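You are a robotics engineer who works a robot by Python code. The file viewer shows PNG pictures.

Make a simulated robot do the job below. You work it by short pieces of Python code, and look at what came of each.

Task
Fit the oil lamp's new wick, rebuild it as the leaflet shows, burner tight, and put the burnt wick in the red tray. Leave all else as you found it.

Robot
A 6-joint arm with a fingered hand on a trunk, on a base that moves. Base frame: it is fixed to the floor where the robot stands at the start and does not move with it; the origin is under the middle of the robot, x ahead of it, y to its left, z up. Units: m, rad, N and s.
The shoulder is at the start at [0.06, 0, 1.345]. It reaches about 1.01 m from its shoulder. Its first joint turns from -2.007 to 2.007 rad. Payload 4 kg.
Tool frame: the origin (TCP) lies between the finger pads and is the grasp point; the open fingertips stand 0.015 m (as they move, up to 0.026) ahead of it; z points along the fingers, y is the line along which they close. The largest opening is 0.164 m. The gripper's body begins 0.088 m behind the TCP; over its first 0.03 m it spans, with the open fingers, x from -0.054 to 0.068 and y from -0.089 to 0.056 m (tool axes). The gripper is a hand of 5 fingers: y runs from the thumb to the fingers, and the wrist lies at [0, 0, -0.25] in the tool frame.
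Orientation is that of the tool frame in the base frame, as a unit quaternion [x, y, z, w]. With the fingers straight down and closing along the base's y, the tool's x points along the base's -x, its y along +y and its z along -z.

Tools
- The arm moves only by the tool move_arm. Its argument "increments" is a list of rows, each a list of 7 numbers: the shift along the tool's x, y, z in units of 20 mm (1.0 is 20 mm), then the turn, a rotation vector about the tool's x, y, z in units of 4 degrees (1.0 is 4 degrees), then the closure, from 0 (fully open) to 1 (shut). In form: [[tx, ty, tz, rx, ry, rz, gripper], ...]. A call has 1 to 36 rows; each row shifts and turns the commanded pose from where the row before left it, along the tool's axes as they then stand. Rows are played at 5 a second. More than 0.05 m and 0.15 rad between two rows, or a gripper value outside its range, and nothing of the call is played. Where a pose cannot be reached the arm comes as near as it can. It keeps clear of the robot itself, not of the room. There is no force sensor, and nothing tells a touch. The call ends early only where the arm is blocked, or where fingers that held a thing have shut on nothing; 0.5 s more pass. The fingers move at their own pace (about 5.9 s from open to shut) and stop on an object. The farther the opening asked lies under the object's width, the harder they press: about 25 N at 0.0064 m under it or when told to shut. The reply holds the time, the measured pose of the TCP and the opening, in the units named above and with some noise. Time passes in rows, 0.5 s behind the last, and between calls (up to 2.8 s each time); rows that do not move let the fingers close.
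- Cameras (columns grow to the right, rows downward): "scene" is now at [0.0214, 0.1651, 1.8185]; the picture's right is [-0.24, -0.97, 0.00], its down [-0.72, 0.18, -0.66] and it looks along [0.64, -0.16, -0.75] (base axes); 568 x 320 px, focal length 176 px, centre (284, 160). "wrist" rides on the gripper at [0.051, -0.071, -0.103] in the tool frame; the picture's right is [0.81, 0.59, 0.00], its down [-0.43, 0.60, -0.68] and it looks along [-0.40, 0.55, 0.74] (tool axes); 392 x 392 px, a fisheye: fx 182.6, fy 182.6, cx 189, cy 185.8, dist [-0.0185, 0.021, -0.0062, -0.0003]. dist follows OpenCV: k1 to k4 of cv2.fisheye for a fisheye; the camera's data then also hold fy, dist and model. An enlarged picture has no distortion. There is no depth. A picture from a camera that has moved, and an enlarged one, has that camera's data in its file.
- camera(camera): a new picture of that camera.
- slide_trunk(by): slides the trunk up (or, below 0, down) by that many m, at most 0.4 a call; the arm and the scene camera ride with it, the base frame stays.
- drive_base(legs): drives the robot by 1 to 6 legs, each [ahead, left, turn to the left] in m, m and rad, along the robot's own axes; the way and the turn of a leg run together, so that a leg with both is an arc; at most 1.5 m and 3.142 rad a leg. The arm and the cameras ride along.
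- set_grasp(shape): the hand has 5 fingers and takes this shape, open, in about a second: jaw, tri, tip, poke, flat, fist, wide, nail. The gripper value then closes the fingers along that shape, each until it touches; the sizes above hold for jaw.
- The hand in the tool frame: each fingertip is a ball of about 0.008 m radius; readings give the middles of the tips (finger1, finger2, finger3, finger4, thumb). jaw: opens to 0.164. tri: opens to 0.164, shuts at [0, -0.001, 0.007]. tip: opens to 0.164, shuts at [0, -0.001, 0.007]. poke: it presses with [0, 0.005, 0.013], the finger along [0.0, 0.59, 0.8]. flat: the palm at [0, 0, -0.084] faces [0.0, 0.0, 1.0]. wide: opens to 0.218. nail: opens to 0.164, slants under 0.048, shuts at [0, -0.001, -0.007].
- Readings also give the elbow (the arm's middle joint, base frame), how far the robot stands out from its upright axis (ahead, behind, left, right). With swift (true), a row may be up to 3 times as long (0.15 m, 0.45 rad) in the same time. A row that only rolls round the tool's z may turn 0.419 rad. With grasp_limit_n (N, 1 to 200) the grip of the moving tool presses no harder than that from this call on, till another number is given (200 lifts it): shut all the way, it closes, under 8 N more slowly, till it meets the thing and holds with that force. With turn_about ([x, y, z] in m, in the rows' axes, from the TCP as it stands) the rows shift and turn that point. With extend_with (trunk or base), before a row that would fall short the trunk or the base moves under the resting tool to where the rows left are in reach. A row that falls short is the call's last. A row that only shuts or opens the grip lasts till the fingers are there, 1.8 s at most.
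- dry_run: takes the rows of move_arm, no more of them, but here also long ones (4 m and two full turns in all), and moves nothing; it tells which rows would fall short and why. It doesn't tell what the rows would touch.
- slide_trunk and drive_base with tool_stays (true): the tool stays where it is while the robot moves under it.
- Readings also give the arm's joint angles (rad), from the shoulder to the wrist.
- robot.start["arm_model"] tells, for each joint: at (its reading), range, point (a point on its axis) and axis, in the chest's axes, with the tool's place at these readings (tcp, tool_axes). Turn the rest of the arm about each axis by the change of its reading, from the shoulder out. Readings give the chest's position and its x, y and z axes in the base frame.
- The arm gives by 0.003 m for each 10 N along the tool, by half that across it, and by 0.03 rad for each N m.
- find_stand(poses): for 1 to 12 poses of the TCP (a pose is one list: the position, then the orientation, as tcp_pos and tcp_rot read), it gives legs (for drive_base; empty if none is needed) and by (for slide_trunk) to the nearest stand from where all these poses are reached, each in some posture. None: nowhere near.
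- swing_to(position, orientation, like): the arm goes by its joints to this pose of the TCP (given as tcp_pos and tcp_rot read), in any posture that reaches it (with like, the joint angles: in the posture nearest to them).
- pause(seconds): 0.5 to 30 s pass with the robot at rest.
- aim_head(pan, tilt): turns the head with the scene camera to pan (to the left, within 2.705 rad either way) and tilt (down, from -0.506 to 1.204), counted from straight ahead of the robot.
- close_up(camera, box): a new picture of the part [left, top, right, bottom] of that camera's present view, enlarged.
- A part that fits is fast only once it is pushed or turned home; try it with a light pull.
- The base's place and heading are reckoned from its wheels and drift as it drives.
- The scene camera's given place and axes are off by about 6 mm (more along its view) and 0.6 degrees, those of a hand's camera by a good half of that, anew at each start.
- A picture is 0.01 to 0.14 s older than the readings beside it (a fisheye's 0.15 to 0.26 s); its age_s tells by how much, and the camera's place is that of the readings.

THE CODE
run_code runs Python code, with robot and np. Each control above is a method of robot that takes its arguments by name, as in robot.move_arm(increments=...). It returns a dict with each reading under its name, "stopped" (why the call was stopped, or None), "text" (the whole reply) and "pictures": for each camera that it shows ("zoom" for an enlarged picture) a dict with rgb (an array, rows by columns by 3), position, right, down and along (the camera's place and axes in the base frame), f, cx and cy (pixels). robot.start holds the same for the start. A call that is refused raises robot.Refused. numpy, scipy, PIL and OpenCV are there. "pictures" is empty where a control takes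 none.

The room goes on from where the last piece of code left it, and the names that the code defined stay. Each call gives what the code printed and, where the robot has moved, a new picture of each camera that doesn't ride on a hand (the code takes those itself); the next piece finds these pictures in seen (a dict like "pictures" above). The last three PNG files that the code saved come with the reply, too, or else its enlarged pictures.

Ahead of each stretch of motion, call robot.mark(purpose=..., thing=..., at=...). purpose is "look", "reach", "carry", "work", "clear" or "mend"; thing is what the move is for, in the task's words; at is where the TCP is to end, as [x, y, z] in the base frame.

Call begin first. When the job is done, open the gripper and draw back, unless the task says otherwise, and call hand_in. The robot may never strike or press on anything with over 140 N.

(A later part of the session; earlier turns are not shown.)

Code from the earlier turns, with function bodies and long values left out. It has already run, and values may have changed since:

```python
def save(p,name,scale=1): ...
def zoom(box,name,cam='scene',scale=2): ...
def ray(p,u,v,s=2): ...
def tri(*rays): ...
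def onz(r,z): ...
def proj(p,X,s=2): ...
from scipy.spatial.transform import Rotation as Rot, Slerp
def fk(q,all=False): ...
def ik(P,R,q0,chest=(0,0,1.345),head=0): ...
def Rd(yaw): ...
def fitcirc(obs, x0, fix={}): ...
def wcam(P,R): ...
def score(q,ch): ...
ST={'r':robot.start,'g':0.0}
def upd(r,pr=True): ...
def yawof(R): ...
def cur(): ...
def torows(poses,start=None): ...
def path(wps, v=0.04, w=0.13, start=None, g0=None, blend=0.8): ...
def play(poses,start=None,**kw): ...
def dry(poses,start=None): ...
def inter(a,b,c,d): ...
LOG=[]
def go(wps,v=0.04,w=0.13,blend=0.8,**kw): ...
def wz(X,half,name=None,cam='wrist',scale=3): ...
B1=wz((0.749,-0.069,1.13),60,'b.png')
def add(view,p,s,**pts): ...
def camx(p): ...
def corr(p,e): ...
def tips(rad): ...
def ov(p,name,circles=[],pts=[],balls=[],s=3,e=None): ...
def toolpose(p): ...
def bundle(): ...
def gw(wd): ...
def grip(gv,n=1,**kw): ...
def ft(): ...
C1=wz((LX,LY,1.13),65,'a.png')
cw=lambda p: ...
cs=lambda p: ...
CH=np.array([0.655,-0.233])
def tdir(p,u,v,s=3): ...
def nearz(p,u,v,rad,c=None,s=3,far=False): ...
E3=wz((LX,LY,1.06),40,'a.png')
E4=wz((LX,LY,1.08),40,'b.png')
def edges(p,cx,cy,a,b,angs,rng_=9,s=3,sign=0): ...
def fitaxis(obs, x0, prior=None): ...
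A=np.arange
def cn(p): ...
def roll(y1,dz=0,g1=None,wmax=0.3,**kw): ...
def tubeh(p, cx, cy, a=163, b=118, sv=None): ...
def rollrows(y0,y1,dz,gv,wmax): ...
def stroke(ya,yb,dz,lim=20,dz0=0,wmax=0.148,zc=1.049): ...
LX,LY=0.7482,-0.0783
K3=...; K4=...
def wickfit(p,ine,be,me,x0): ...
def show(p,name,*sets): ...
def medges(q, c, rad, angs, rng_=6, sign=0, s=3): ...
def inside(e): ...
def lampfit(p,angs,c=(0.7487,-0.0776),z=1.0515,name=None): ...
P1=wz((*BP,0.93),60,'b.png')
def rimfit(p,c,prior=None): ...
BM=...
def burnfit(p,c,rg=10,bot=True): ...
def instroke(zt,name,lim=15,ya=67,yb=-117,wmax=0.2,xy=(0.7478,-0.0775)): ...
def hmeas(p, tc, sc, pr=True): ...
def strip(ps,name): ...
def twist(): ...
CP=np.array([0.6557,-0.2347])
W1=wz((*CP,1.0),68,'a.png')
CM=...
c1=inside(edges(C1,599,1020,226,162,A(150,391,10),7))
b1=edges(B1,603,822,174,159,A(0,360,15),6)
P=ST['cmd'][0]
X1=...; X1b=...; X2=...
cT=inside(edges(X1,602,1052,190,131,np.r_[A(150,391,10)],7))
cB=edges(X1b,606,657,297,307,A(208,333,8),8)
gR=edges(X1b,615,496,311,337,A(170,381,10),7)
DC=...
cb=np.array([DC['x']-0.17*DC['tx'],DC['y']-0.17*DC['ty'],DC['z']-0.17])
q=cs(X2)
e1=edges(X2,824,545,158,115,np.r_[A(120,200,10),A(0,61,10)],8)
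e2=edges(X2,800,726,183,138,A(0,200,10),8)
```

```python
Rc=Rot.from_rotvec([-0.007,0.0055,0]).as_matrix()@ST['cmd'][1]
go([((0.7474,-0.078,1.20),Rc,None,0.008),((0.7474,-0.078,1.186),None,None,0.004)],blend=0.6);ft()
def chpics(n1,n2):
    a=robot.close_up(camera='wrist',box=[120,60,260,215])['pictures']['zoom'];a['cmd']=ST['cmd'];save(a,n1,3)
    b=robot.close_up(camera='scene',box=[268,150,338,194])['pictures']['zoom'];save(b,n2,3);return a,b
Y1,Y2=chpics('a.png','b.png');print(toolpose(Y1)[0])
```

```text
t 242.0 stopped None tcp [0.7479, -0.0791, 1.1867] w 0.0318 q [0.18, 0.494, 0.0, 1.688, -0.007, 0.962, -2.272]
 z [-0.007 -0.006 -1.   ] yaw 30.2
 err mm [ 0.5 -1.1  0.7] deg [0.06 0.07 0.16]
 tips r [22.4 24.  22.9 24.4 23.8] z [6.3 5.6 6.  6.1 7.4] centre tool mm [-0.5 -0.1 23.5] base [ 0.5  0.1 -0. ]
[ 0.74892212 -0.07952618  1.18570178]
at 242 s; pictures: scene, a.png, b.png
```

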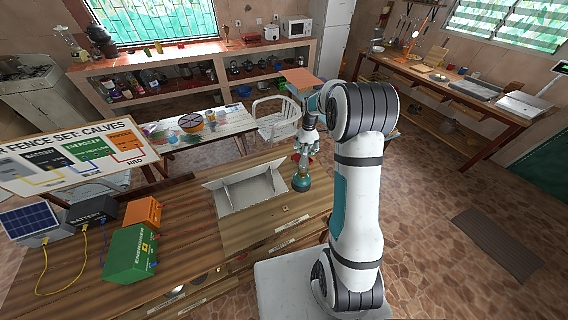

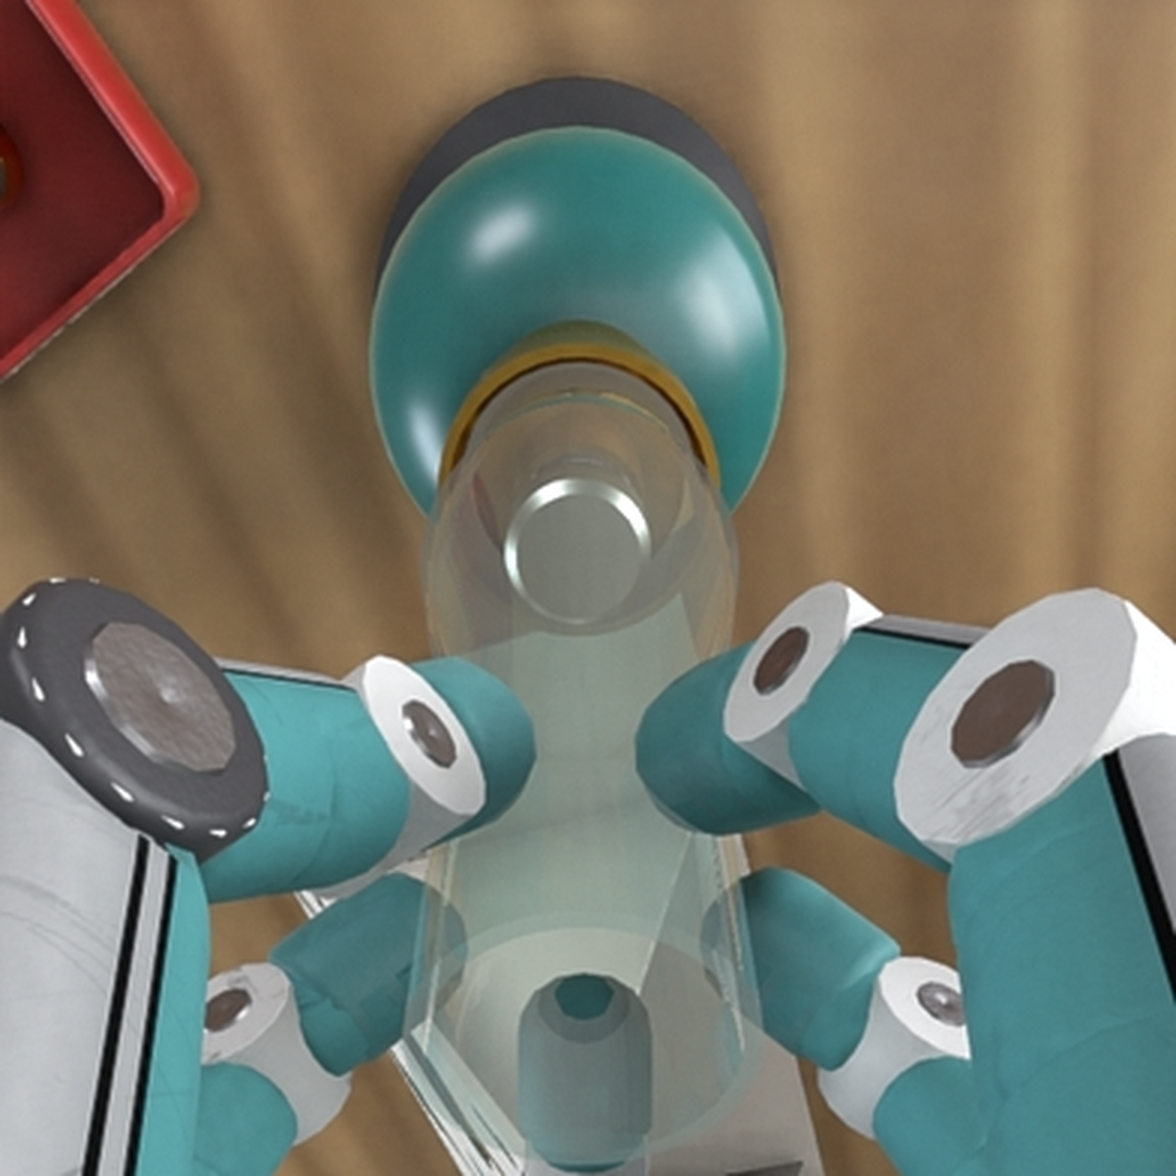

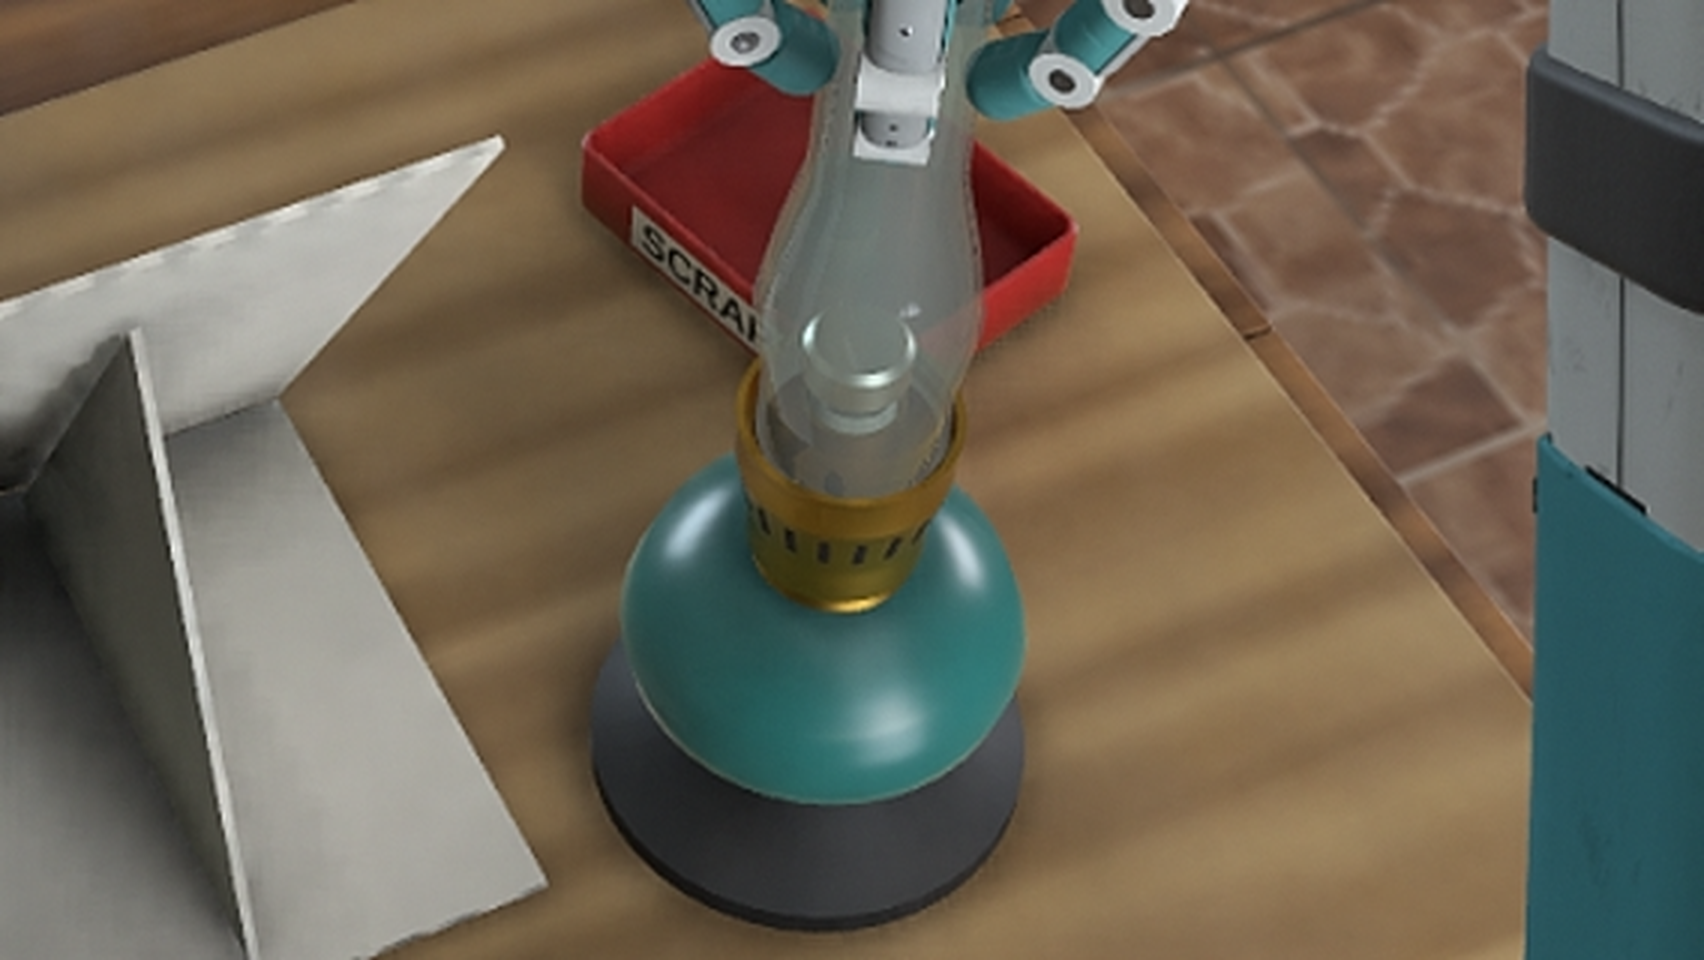

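```python
print(ST['cmd'][0]); print(np.round(ST['cmd'][1],3))
import inspect
chpics('Z1.png','Z2.png')
print(ft())
```

```text
[ 0.7474 -0.078   1.186 ]
[[-0.866 -0.5   -0.005]
 [-0.5    0.866 -0.007]
 [ 0.008 -0.003 -1.   ]]
 tips r [22.4 24.  22.9 24.4 23.8] z [6.3 5.6 6.  6.1 7.4] centre tool mm [-0.5 -0.1 23.5] base [ 0.5  0.1 -0. ]
[-0.00047958 -0.0001302   0.02349417]
at 242 s; pictures: Z1.png, Z2.png
```

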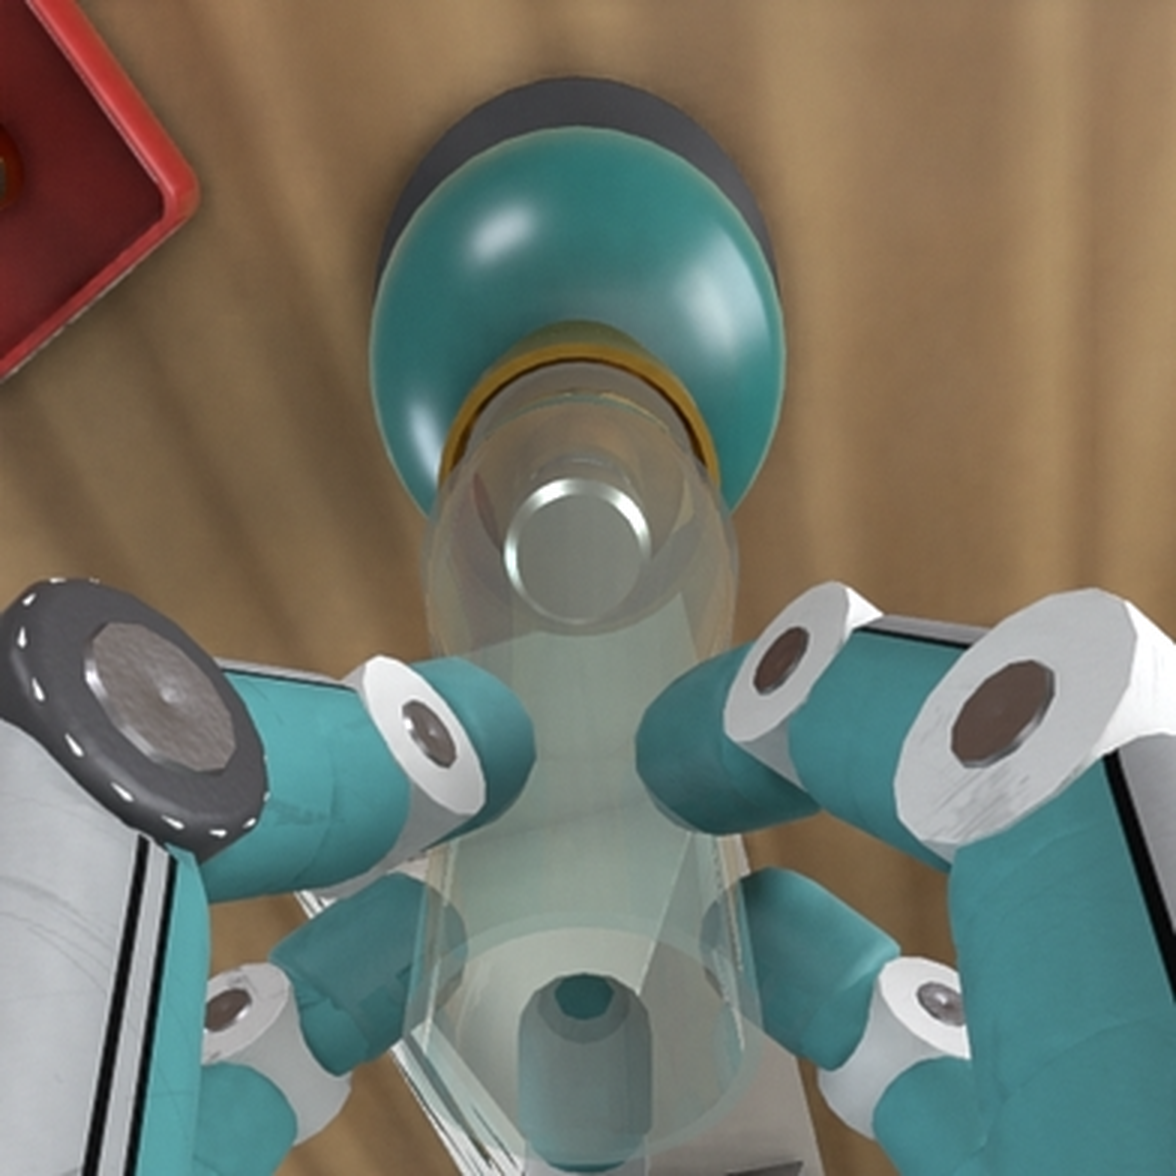

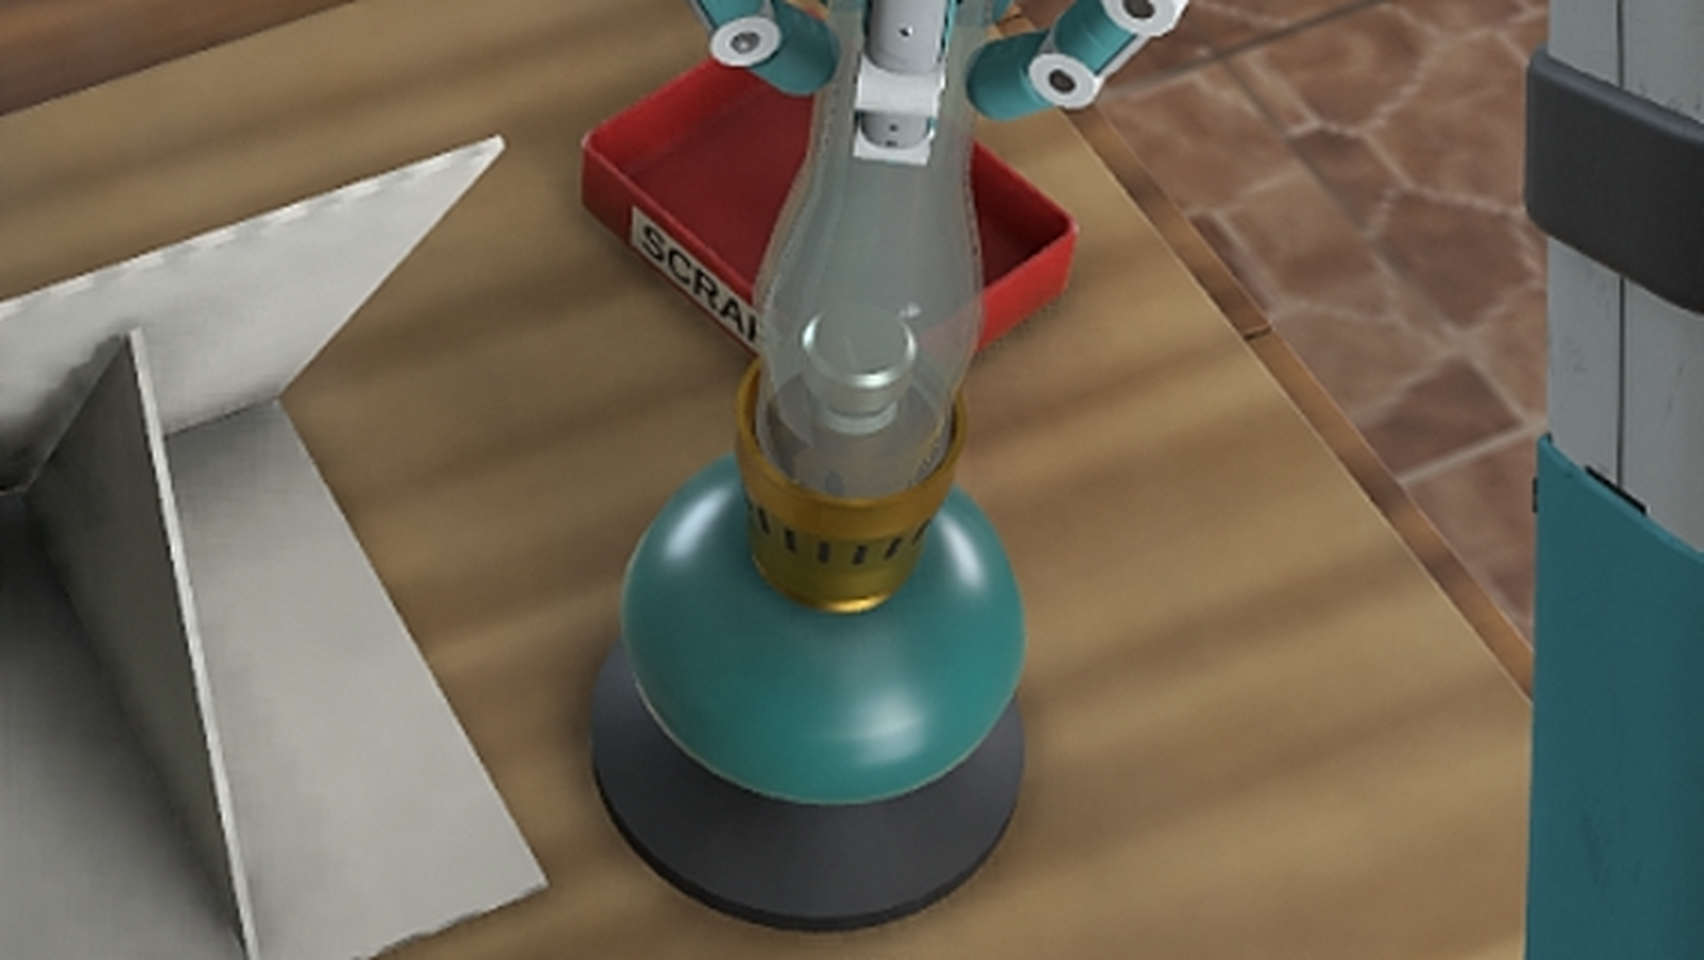

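```python
robot.mark(purpose='work',thing='chimney',at=[0.7474,-0.078,1.173])
r=go([(np.array([0.7474,-0.078,1.173]),None,None,0.0025)])
print(r['stopped'],cur()[0]); ft()
zs=[]
for i in range(6):
    rr=robot.camera(camera='wrist')
    if 'tcp_pos' in rr: zs.append(rr['tcp_pos'])
print(np.mean(zs,0) if zs else rr.keys())
Z3,Z4=chpics('Z3.png','Z4.png')
```

```text
t 243.9 stopped None tcp [0.7468, -0.0796, 1.1786] w 0.0317 q [0.18, 0.508, 0.0, 1.691, -0.007, 0.941, -2.272]
 z [-0.    -0.006 -1.   ] yaw 30.1
 err mm [-0.6 -1.6  5.6] deg [ 0.04 -0.29  0.13]
None [ 0.7468 -0.0796  1.1786]
 tips r [22.4 24.  22.9 24.4 23.8] z [6.3 5.6 6.  6.1 7.4] centre tool mm [-0.5 -0.1 23.5] base [ 0.5  0.1 -0. ]
dict_keys(['stopped', 'text', 'taken', 'pictures'])
at 244 s; pictures: scene, Z3.png, Z4.png
```

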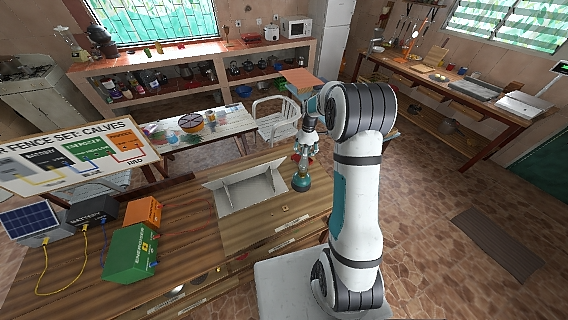

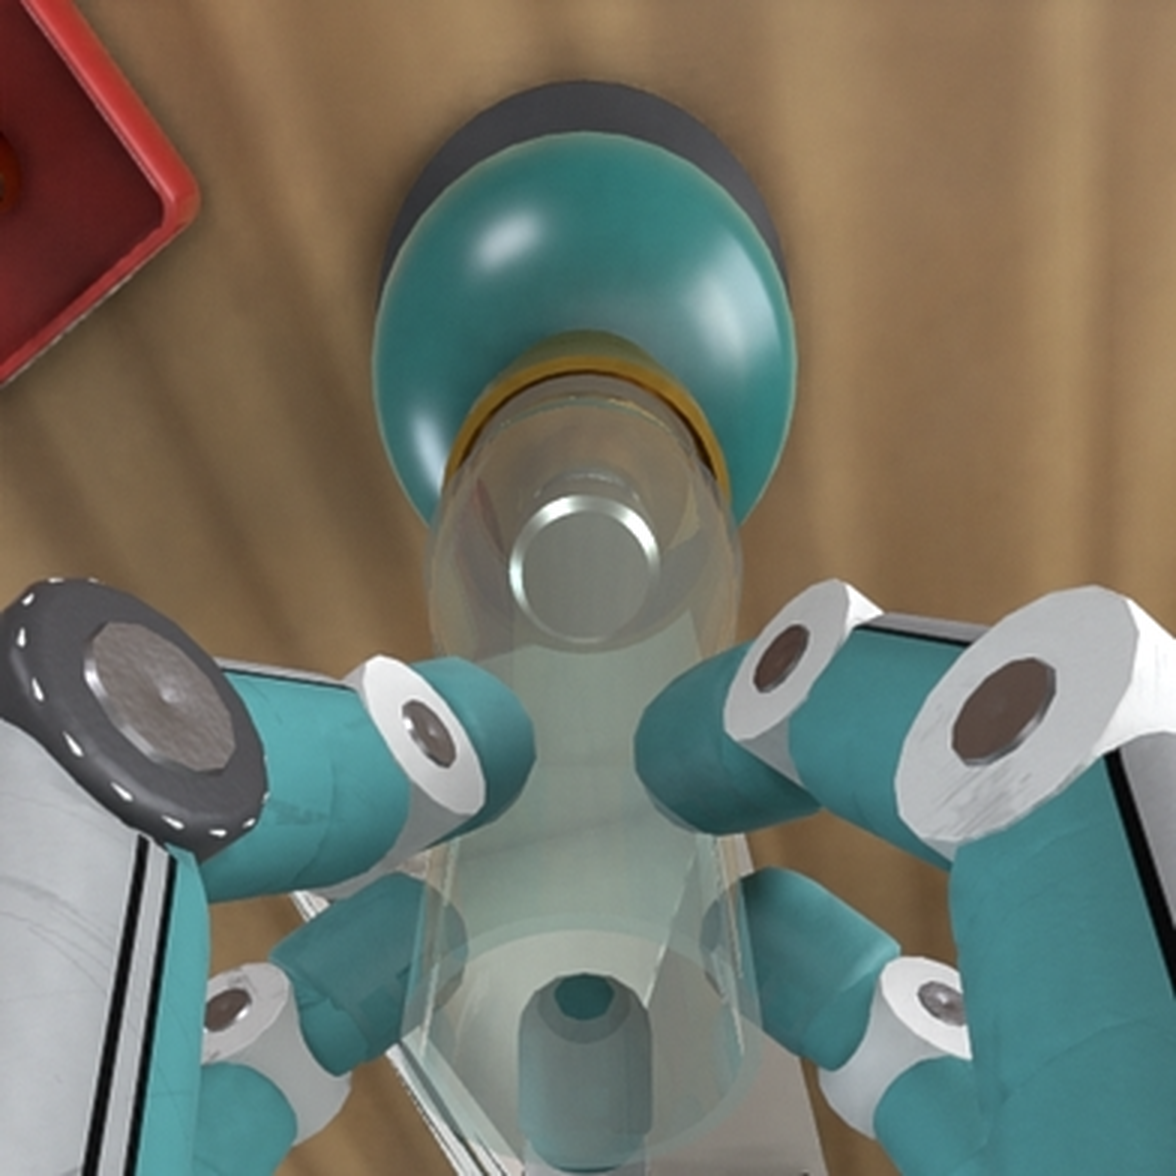

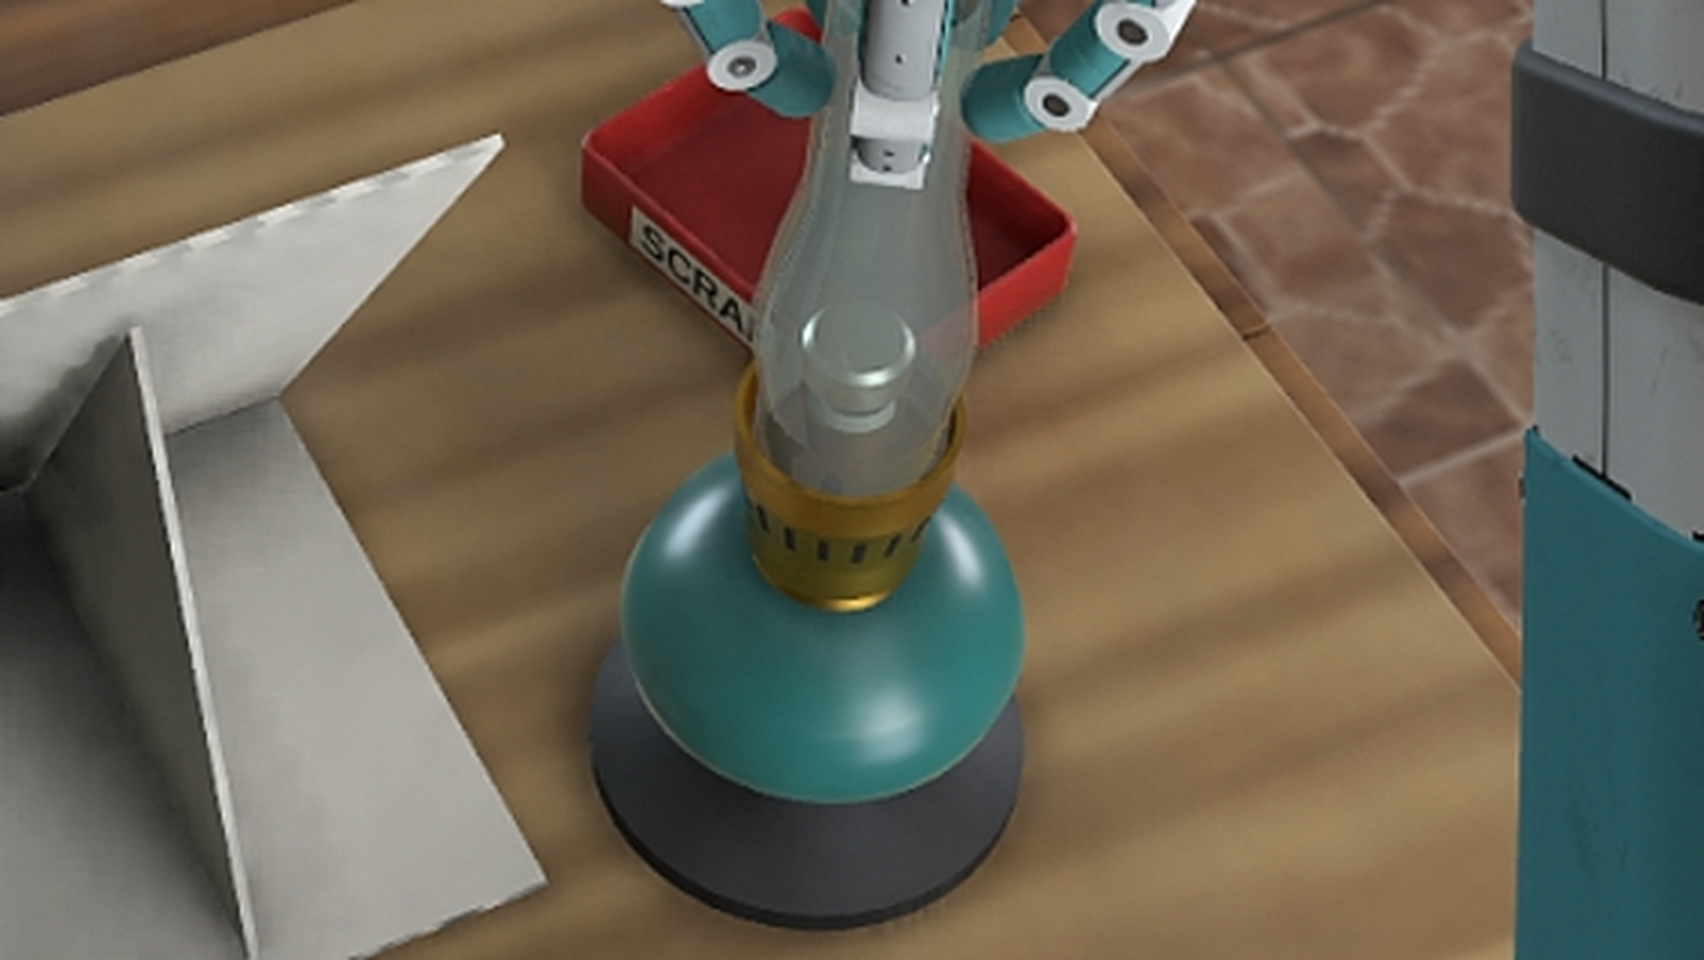

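```python
def camz(n=12):
    P=np.array([robot.camera(camera='wrist')['pictures']['wrist']['position'] for i in range(n)]);return P.mean(0),P.std(0)
c0=camz();print('pressed cam',c0)
robot.mark(purpose='work',thing='chimney',at=[0.7474,-0.078,1.1803])
r=go([(np.array([0.7474,-0.078,1.1803]),None,None,0.0025)])
ft()
c1=camz();print('pulled cam',c1,(c1[0]-c0[0])*1000)
Z5,Z6=chpics('Z5.png','Z6.png')
```

```text
pressed cam (array([ 0.7383, -0.1659,  1.2811]), array([1.11022302e-16, 2.77555756e-17, 2.22044605e-16]))
t 245.4 stopped None tcp [0.7486, -0.0792, 1.1781] w 0.0317 q [0.18, 0.504, 0.0, 1.693, -0.007, 0.948, -2.272]
 z [-0.005 -0.005 -1.   ] yaw 30.1
 err mm [ 1.2 -1.2 -2.2] deg [ 0.09 -0.04  0.13]
 tips r [22.4 24.  22.9 24.4 23.8] z [6.3 5.6 6.  6.1 7.4] centre tool mm [-0.5 -0.1 23.5] base [ 0.5  0.1 -0. ]
pulled cam (array([ 0.7393, -0.1656,  1.2826]), array([0.00000000e+00, 0.00000000e+00, 2.22044605e-16])) [1.  0.3 1.5]
at 245 s; pictures: scene, Z5.png, Z6.png
```

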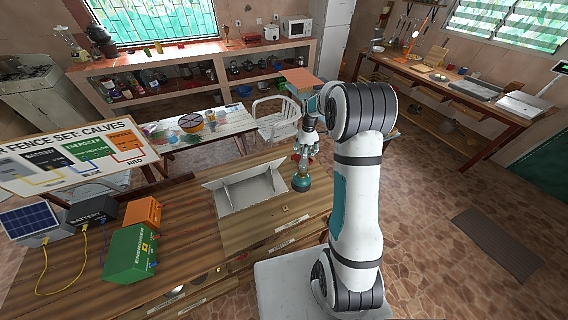

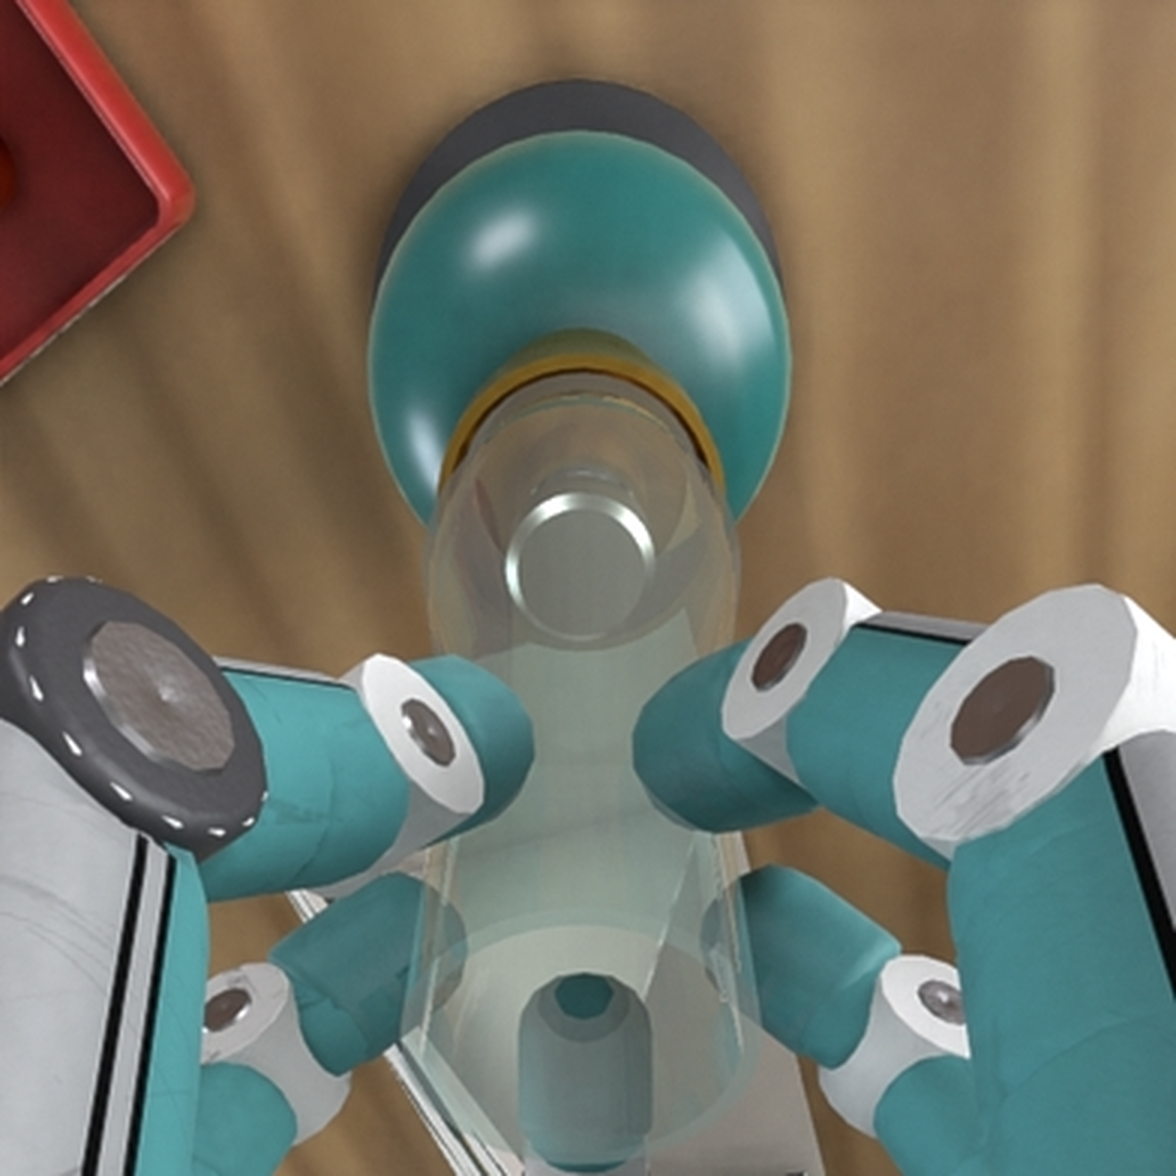

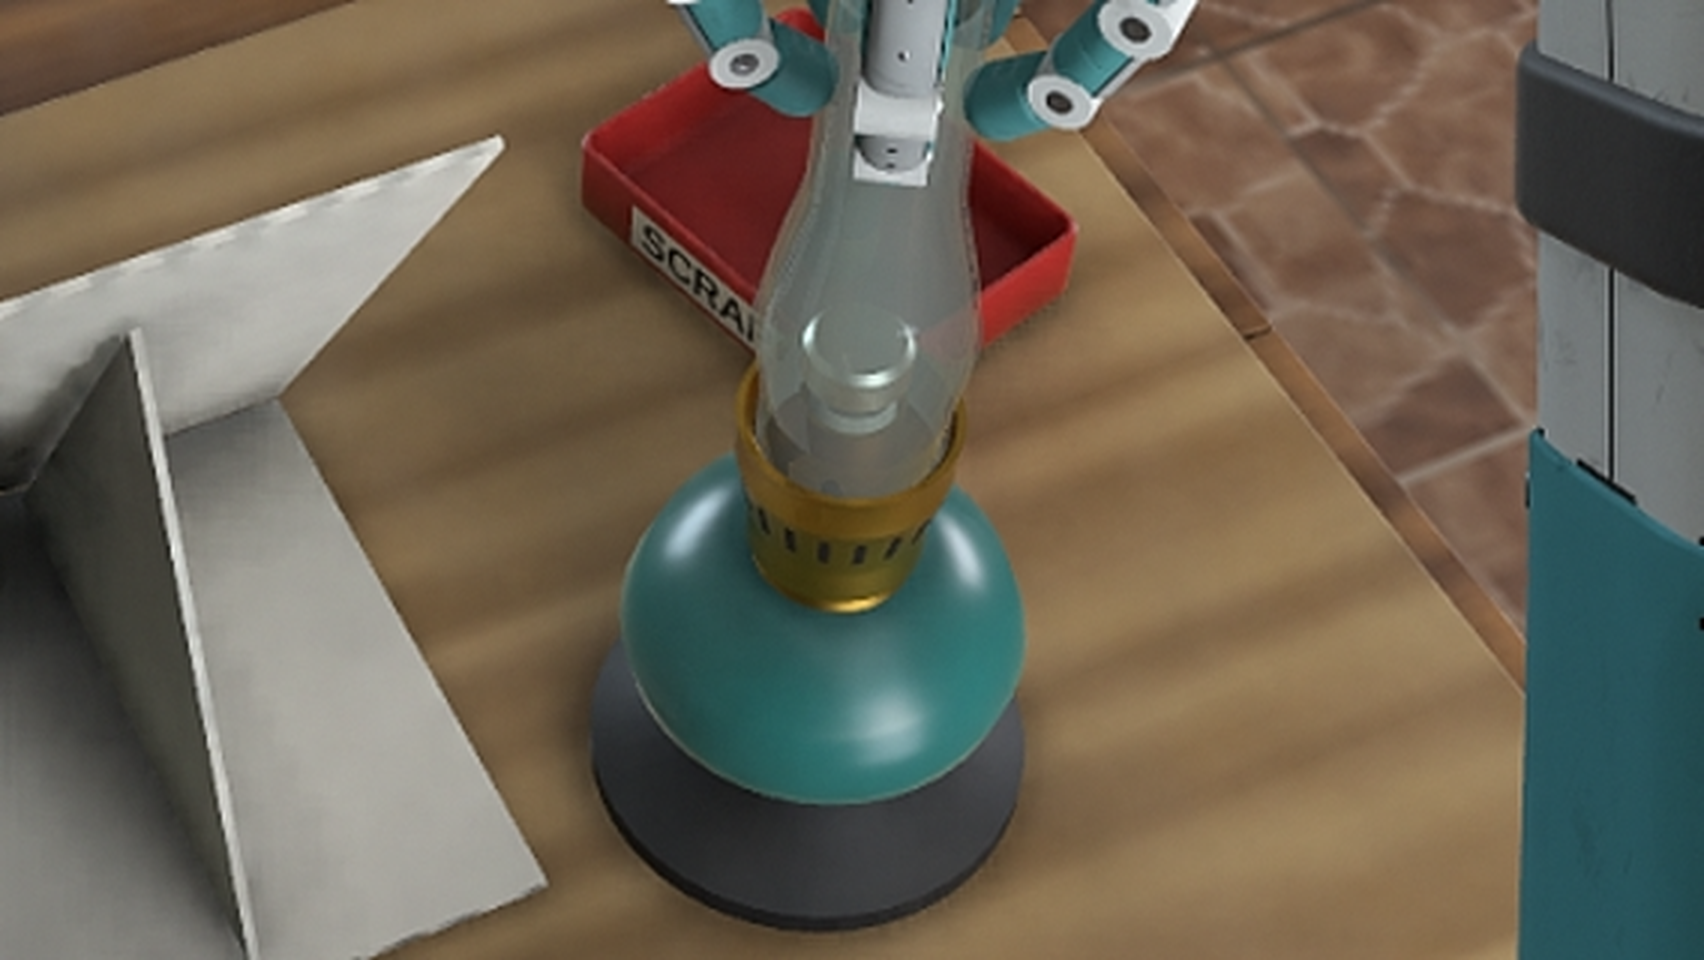

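```python
import cv2
from PIL import Image
def L(n): return np.array(Image.open(n).convert('L')).astype(np.float32)
def shift(a,b,box,m=40):
    x0,y0,x1,y1=box;t=a[y0:y1,x0:x1];X0=max(0,x0-m);Y0=max(0,y0-m)
    s=b[Y0:y1+m,X0:x1+m];c=cv2.matchTemplate(s,t,cv2.TM_CCOEFF_NORMED);_,mx,_,(u,v)=cv2.minMaxLoc(c)
    du=dv=0
    if 0<u<c.shape[1]-1: du=0.5*(c[v,u-1]-c[v,u+1])/(c[v,u-1]-2*c[v,u]+c[v,u+1])
    if 0<v<c.shape[0]-1: dv=0.5*(c[v-1,u]-c[v+1,u])/(c[v-1,u]-2*c[v,u]+c[v+1,u])
    return np.round([X0+u+du-x0,Y0+v+dv-y0,mx],2)
a=L('Z2.png')
for n in ('Z4.png','Z6.png'):
    b=L(n)
    print(n,'f4',shift(a,b,(705,10,790,75)),'thumb',shift(a,b,(1020,45,1105,115)),'mid',shift(a,b,(850,60,945,170)),'gallery',shift(a,b,(740,500,950,620)),'tray',shift(a,b,(570,130,740,300)))
p=cs(Z6)
print('px per mm z',(proj(Z6,np.array([0.748,-0.078,1.180]),1)-proj(Z6,np.array([0.748,-0.078,1.181]),1))*3,'x',(proj(Z6,np.array([0.749,-0.078,1.180]),1)-proj(Z6,np.array([0.748,-0.078,1.180]),1))*3,'y',(proj(Z6,np.array([0.748,-0.077,1.180]),1)-proj(Z6,np.array([0.748,-0.078,1.180]),1))*3)
a=L('Z1.png')
for n in ('Z3.png','Z5.png'):
    b=L(n)
    print(n,'spreader',shift(a,b,(495,470,660,630)),'gallery',shift(a,b,(480,330,680,400)),'foot',shift(a,b,(470,60,690,170)),'tray',shift(a,b,(100,120,220,280)))
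for l in LOG[-3:]: print(l[0][0],l[1][0],l[2],l[3])
```

```text
Z4.png f4 [-3.36 23.92  0.97] thumb [-5.67 23.81  0.97] mid [-4.75 25.01  0.96] gallery [-0.54 -1.58  0.99] tray [-0.27  0.06  0.99]
Z6.png f4 [-1.14 22.1   0.98] thumb [-2.57 21.46  0.97] mid [-1.83 22.71  0.97] gallery [-0.08 -0.09  1.  ] tray [-0.01 -0.02  1.  ]
px per mm z [[-0.41312797  3.02298355]] x [[-1.39661294 -2.96163167]] y [[-4.07248464  0.74232697]]
Z3.png spreader [ 6.39 16.41  0.96] gallery [ 7.06 11.95  0.93] foot [7.44 4.55 0.99] tray [-0.14  6.06  0.99]
Z5.png spreader [ 2.16 14.26  0.97] gallery [ 2.83 10.29  0.93] foot [2.12 3.58 0.99] tray [-5.14  5.42  0.99]
[ 0.7474 -0.078   1.186 ] [ 0.7479 -0.0791  1.1867] [0.18, 0.494, 0.0, 1.688, -0.007, 0.962, -2.272] [0.1426, 0.0209, 1.3449]
[ 0.7474 -0.078   1.173 ] [ 0.7468 -0.0796  1.1786] [0.18, 0.508, 0.0, 1.691, -0.007, 0.941, -2.272] [0.1424, 0.0223, 1.3453]
[ 0.7474 -0.078   1.1803] [ 0.7486 -0.0792  1.1781] [0.18, 0.504, 0.0, 1.693, -0.007, 0.948, -2.272] [0.1433, 0.0221, 1.3436]
at 245 s; pictures: none, as the robot has not moved
```

```python
robot.mark(purpose='clear',thing='chimney',at=[0.56,-0.28,1.29])
wps=[(np.array([0.7478,-0.078,1.245]),None,gw(0.056),0.015),(np.array([0.735,-0.092,1.272]),None,gw(0.07),0.025),(np.array([0.56,-0.28,1.29]),None,0.0,0.035)]
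grip(gw(0.056))
print(ST['r'].get('opening'),cur()[0])
ps=path(wps,v=0.04,w=0.13,start=ST['cmd'],blend=0.8)
for p_ in ps: print(np.round(p_[0],4),np.round(p_[2],3) if len(p_)>2 else '')
Z7,Z8=chpics('Z7.png','Z8.png')
```

```text
t 246.8 stopped None tcp [0.7486, -0.0792, 1.1786] w 0.0562 q [0.18, 0.503, 0.0, 1.693, -0.007, 0.948, -2.272]
 z [-0.004 -0.007 -1.   ] yaw 30.1
 tips r [36.5 35.4 35.4 35.8 36. ] z [7.5 6.9 5.8 6.4 7. ] centre tool mm [ 0.3 -0.4 35.8] base [-0.  -0.5  0. ]
None [ 0.7486 -0.0792  1.1786]
[ 0.7474 -0.078   1.1815] 0.659
[ 0.7474 -0.078   1.1882] 0.659
[ 0.7475 -0.078   1.2012] 0.659
[ 0.7476 -0.078   1.2162] 0.659
[ 0.7476 -0.0782  1.231 ] 0.659
[ 0.7461 -0.0798  1.2447] 0.656
[ 0.7423 -0.0841  1.2564] 0.622
[ 0.7367 -0.0902  1.2661] 0.588
[ 0.7288 -0.0986  1.2717] 0.555
[ 0.719  -0.1092  1.2736] 0.521
[ 0.7087 -0.1203  1.2747] 0.487
[ 0.6983 -0.1314  1.2758] 0.453
[ 0.688  -0.1425  1.2768] 0.419
[ 0.6777 -0.1536  1.2779] 0.385
[ 0.6674 -0.1647  1.279 ] 0.352
[ 0.657  -0.1758  1.28  ] 0.318
[ 0.6467 -0.1868  1.2811] 0.284
[ 0.6364 -0.1979  1.2821] 0.25
[ 0.6261 -0.209   1.2832] 0.216
[ 0.6157 -0.2201  1.2843] 0.183
[ 0.6054 -0.2312  1.2853] 0.149
[ 0.5951 -0.2423  1.2864] 0.115
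[ 0.5847 -0.2534  1.2875] 0.081
[ 0.5744 -0.2645  1.2885] 0.047
[ 0.5655 -0.2741  1.2894] 0.013
[ 0.5608 -0.2791  1.2899] 0.0
[ 0.56 -0.28  1.29] 0.0
at 247 s; pictures: scene, Z7.png, Z8.png
```

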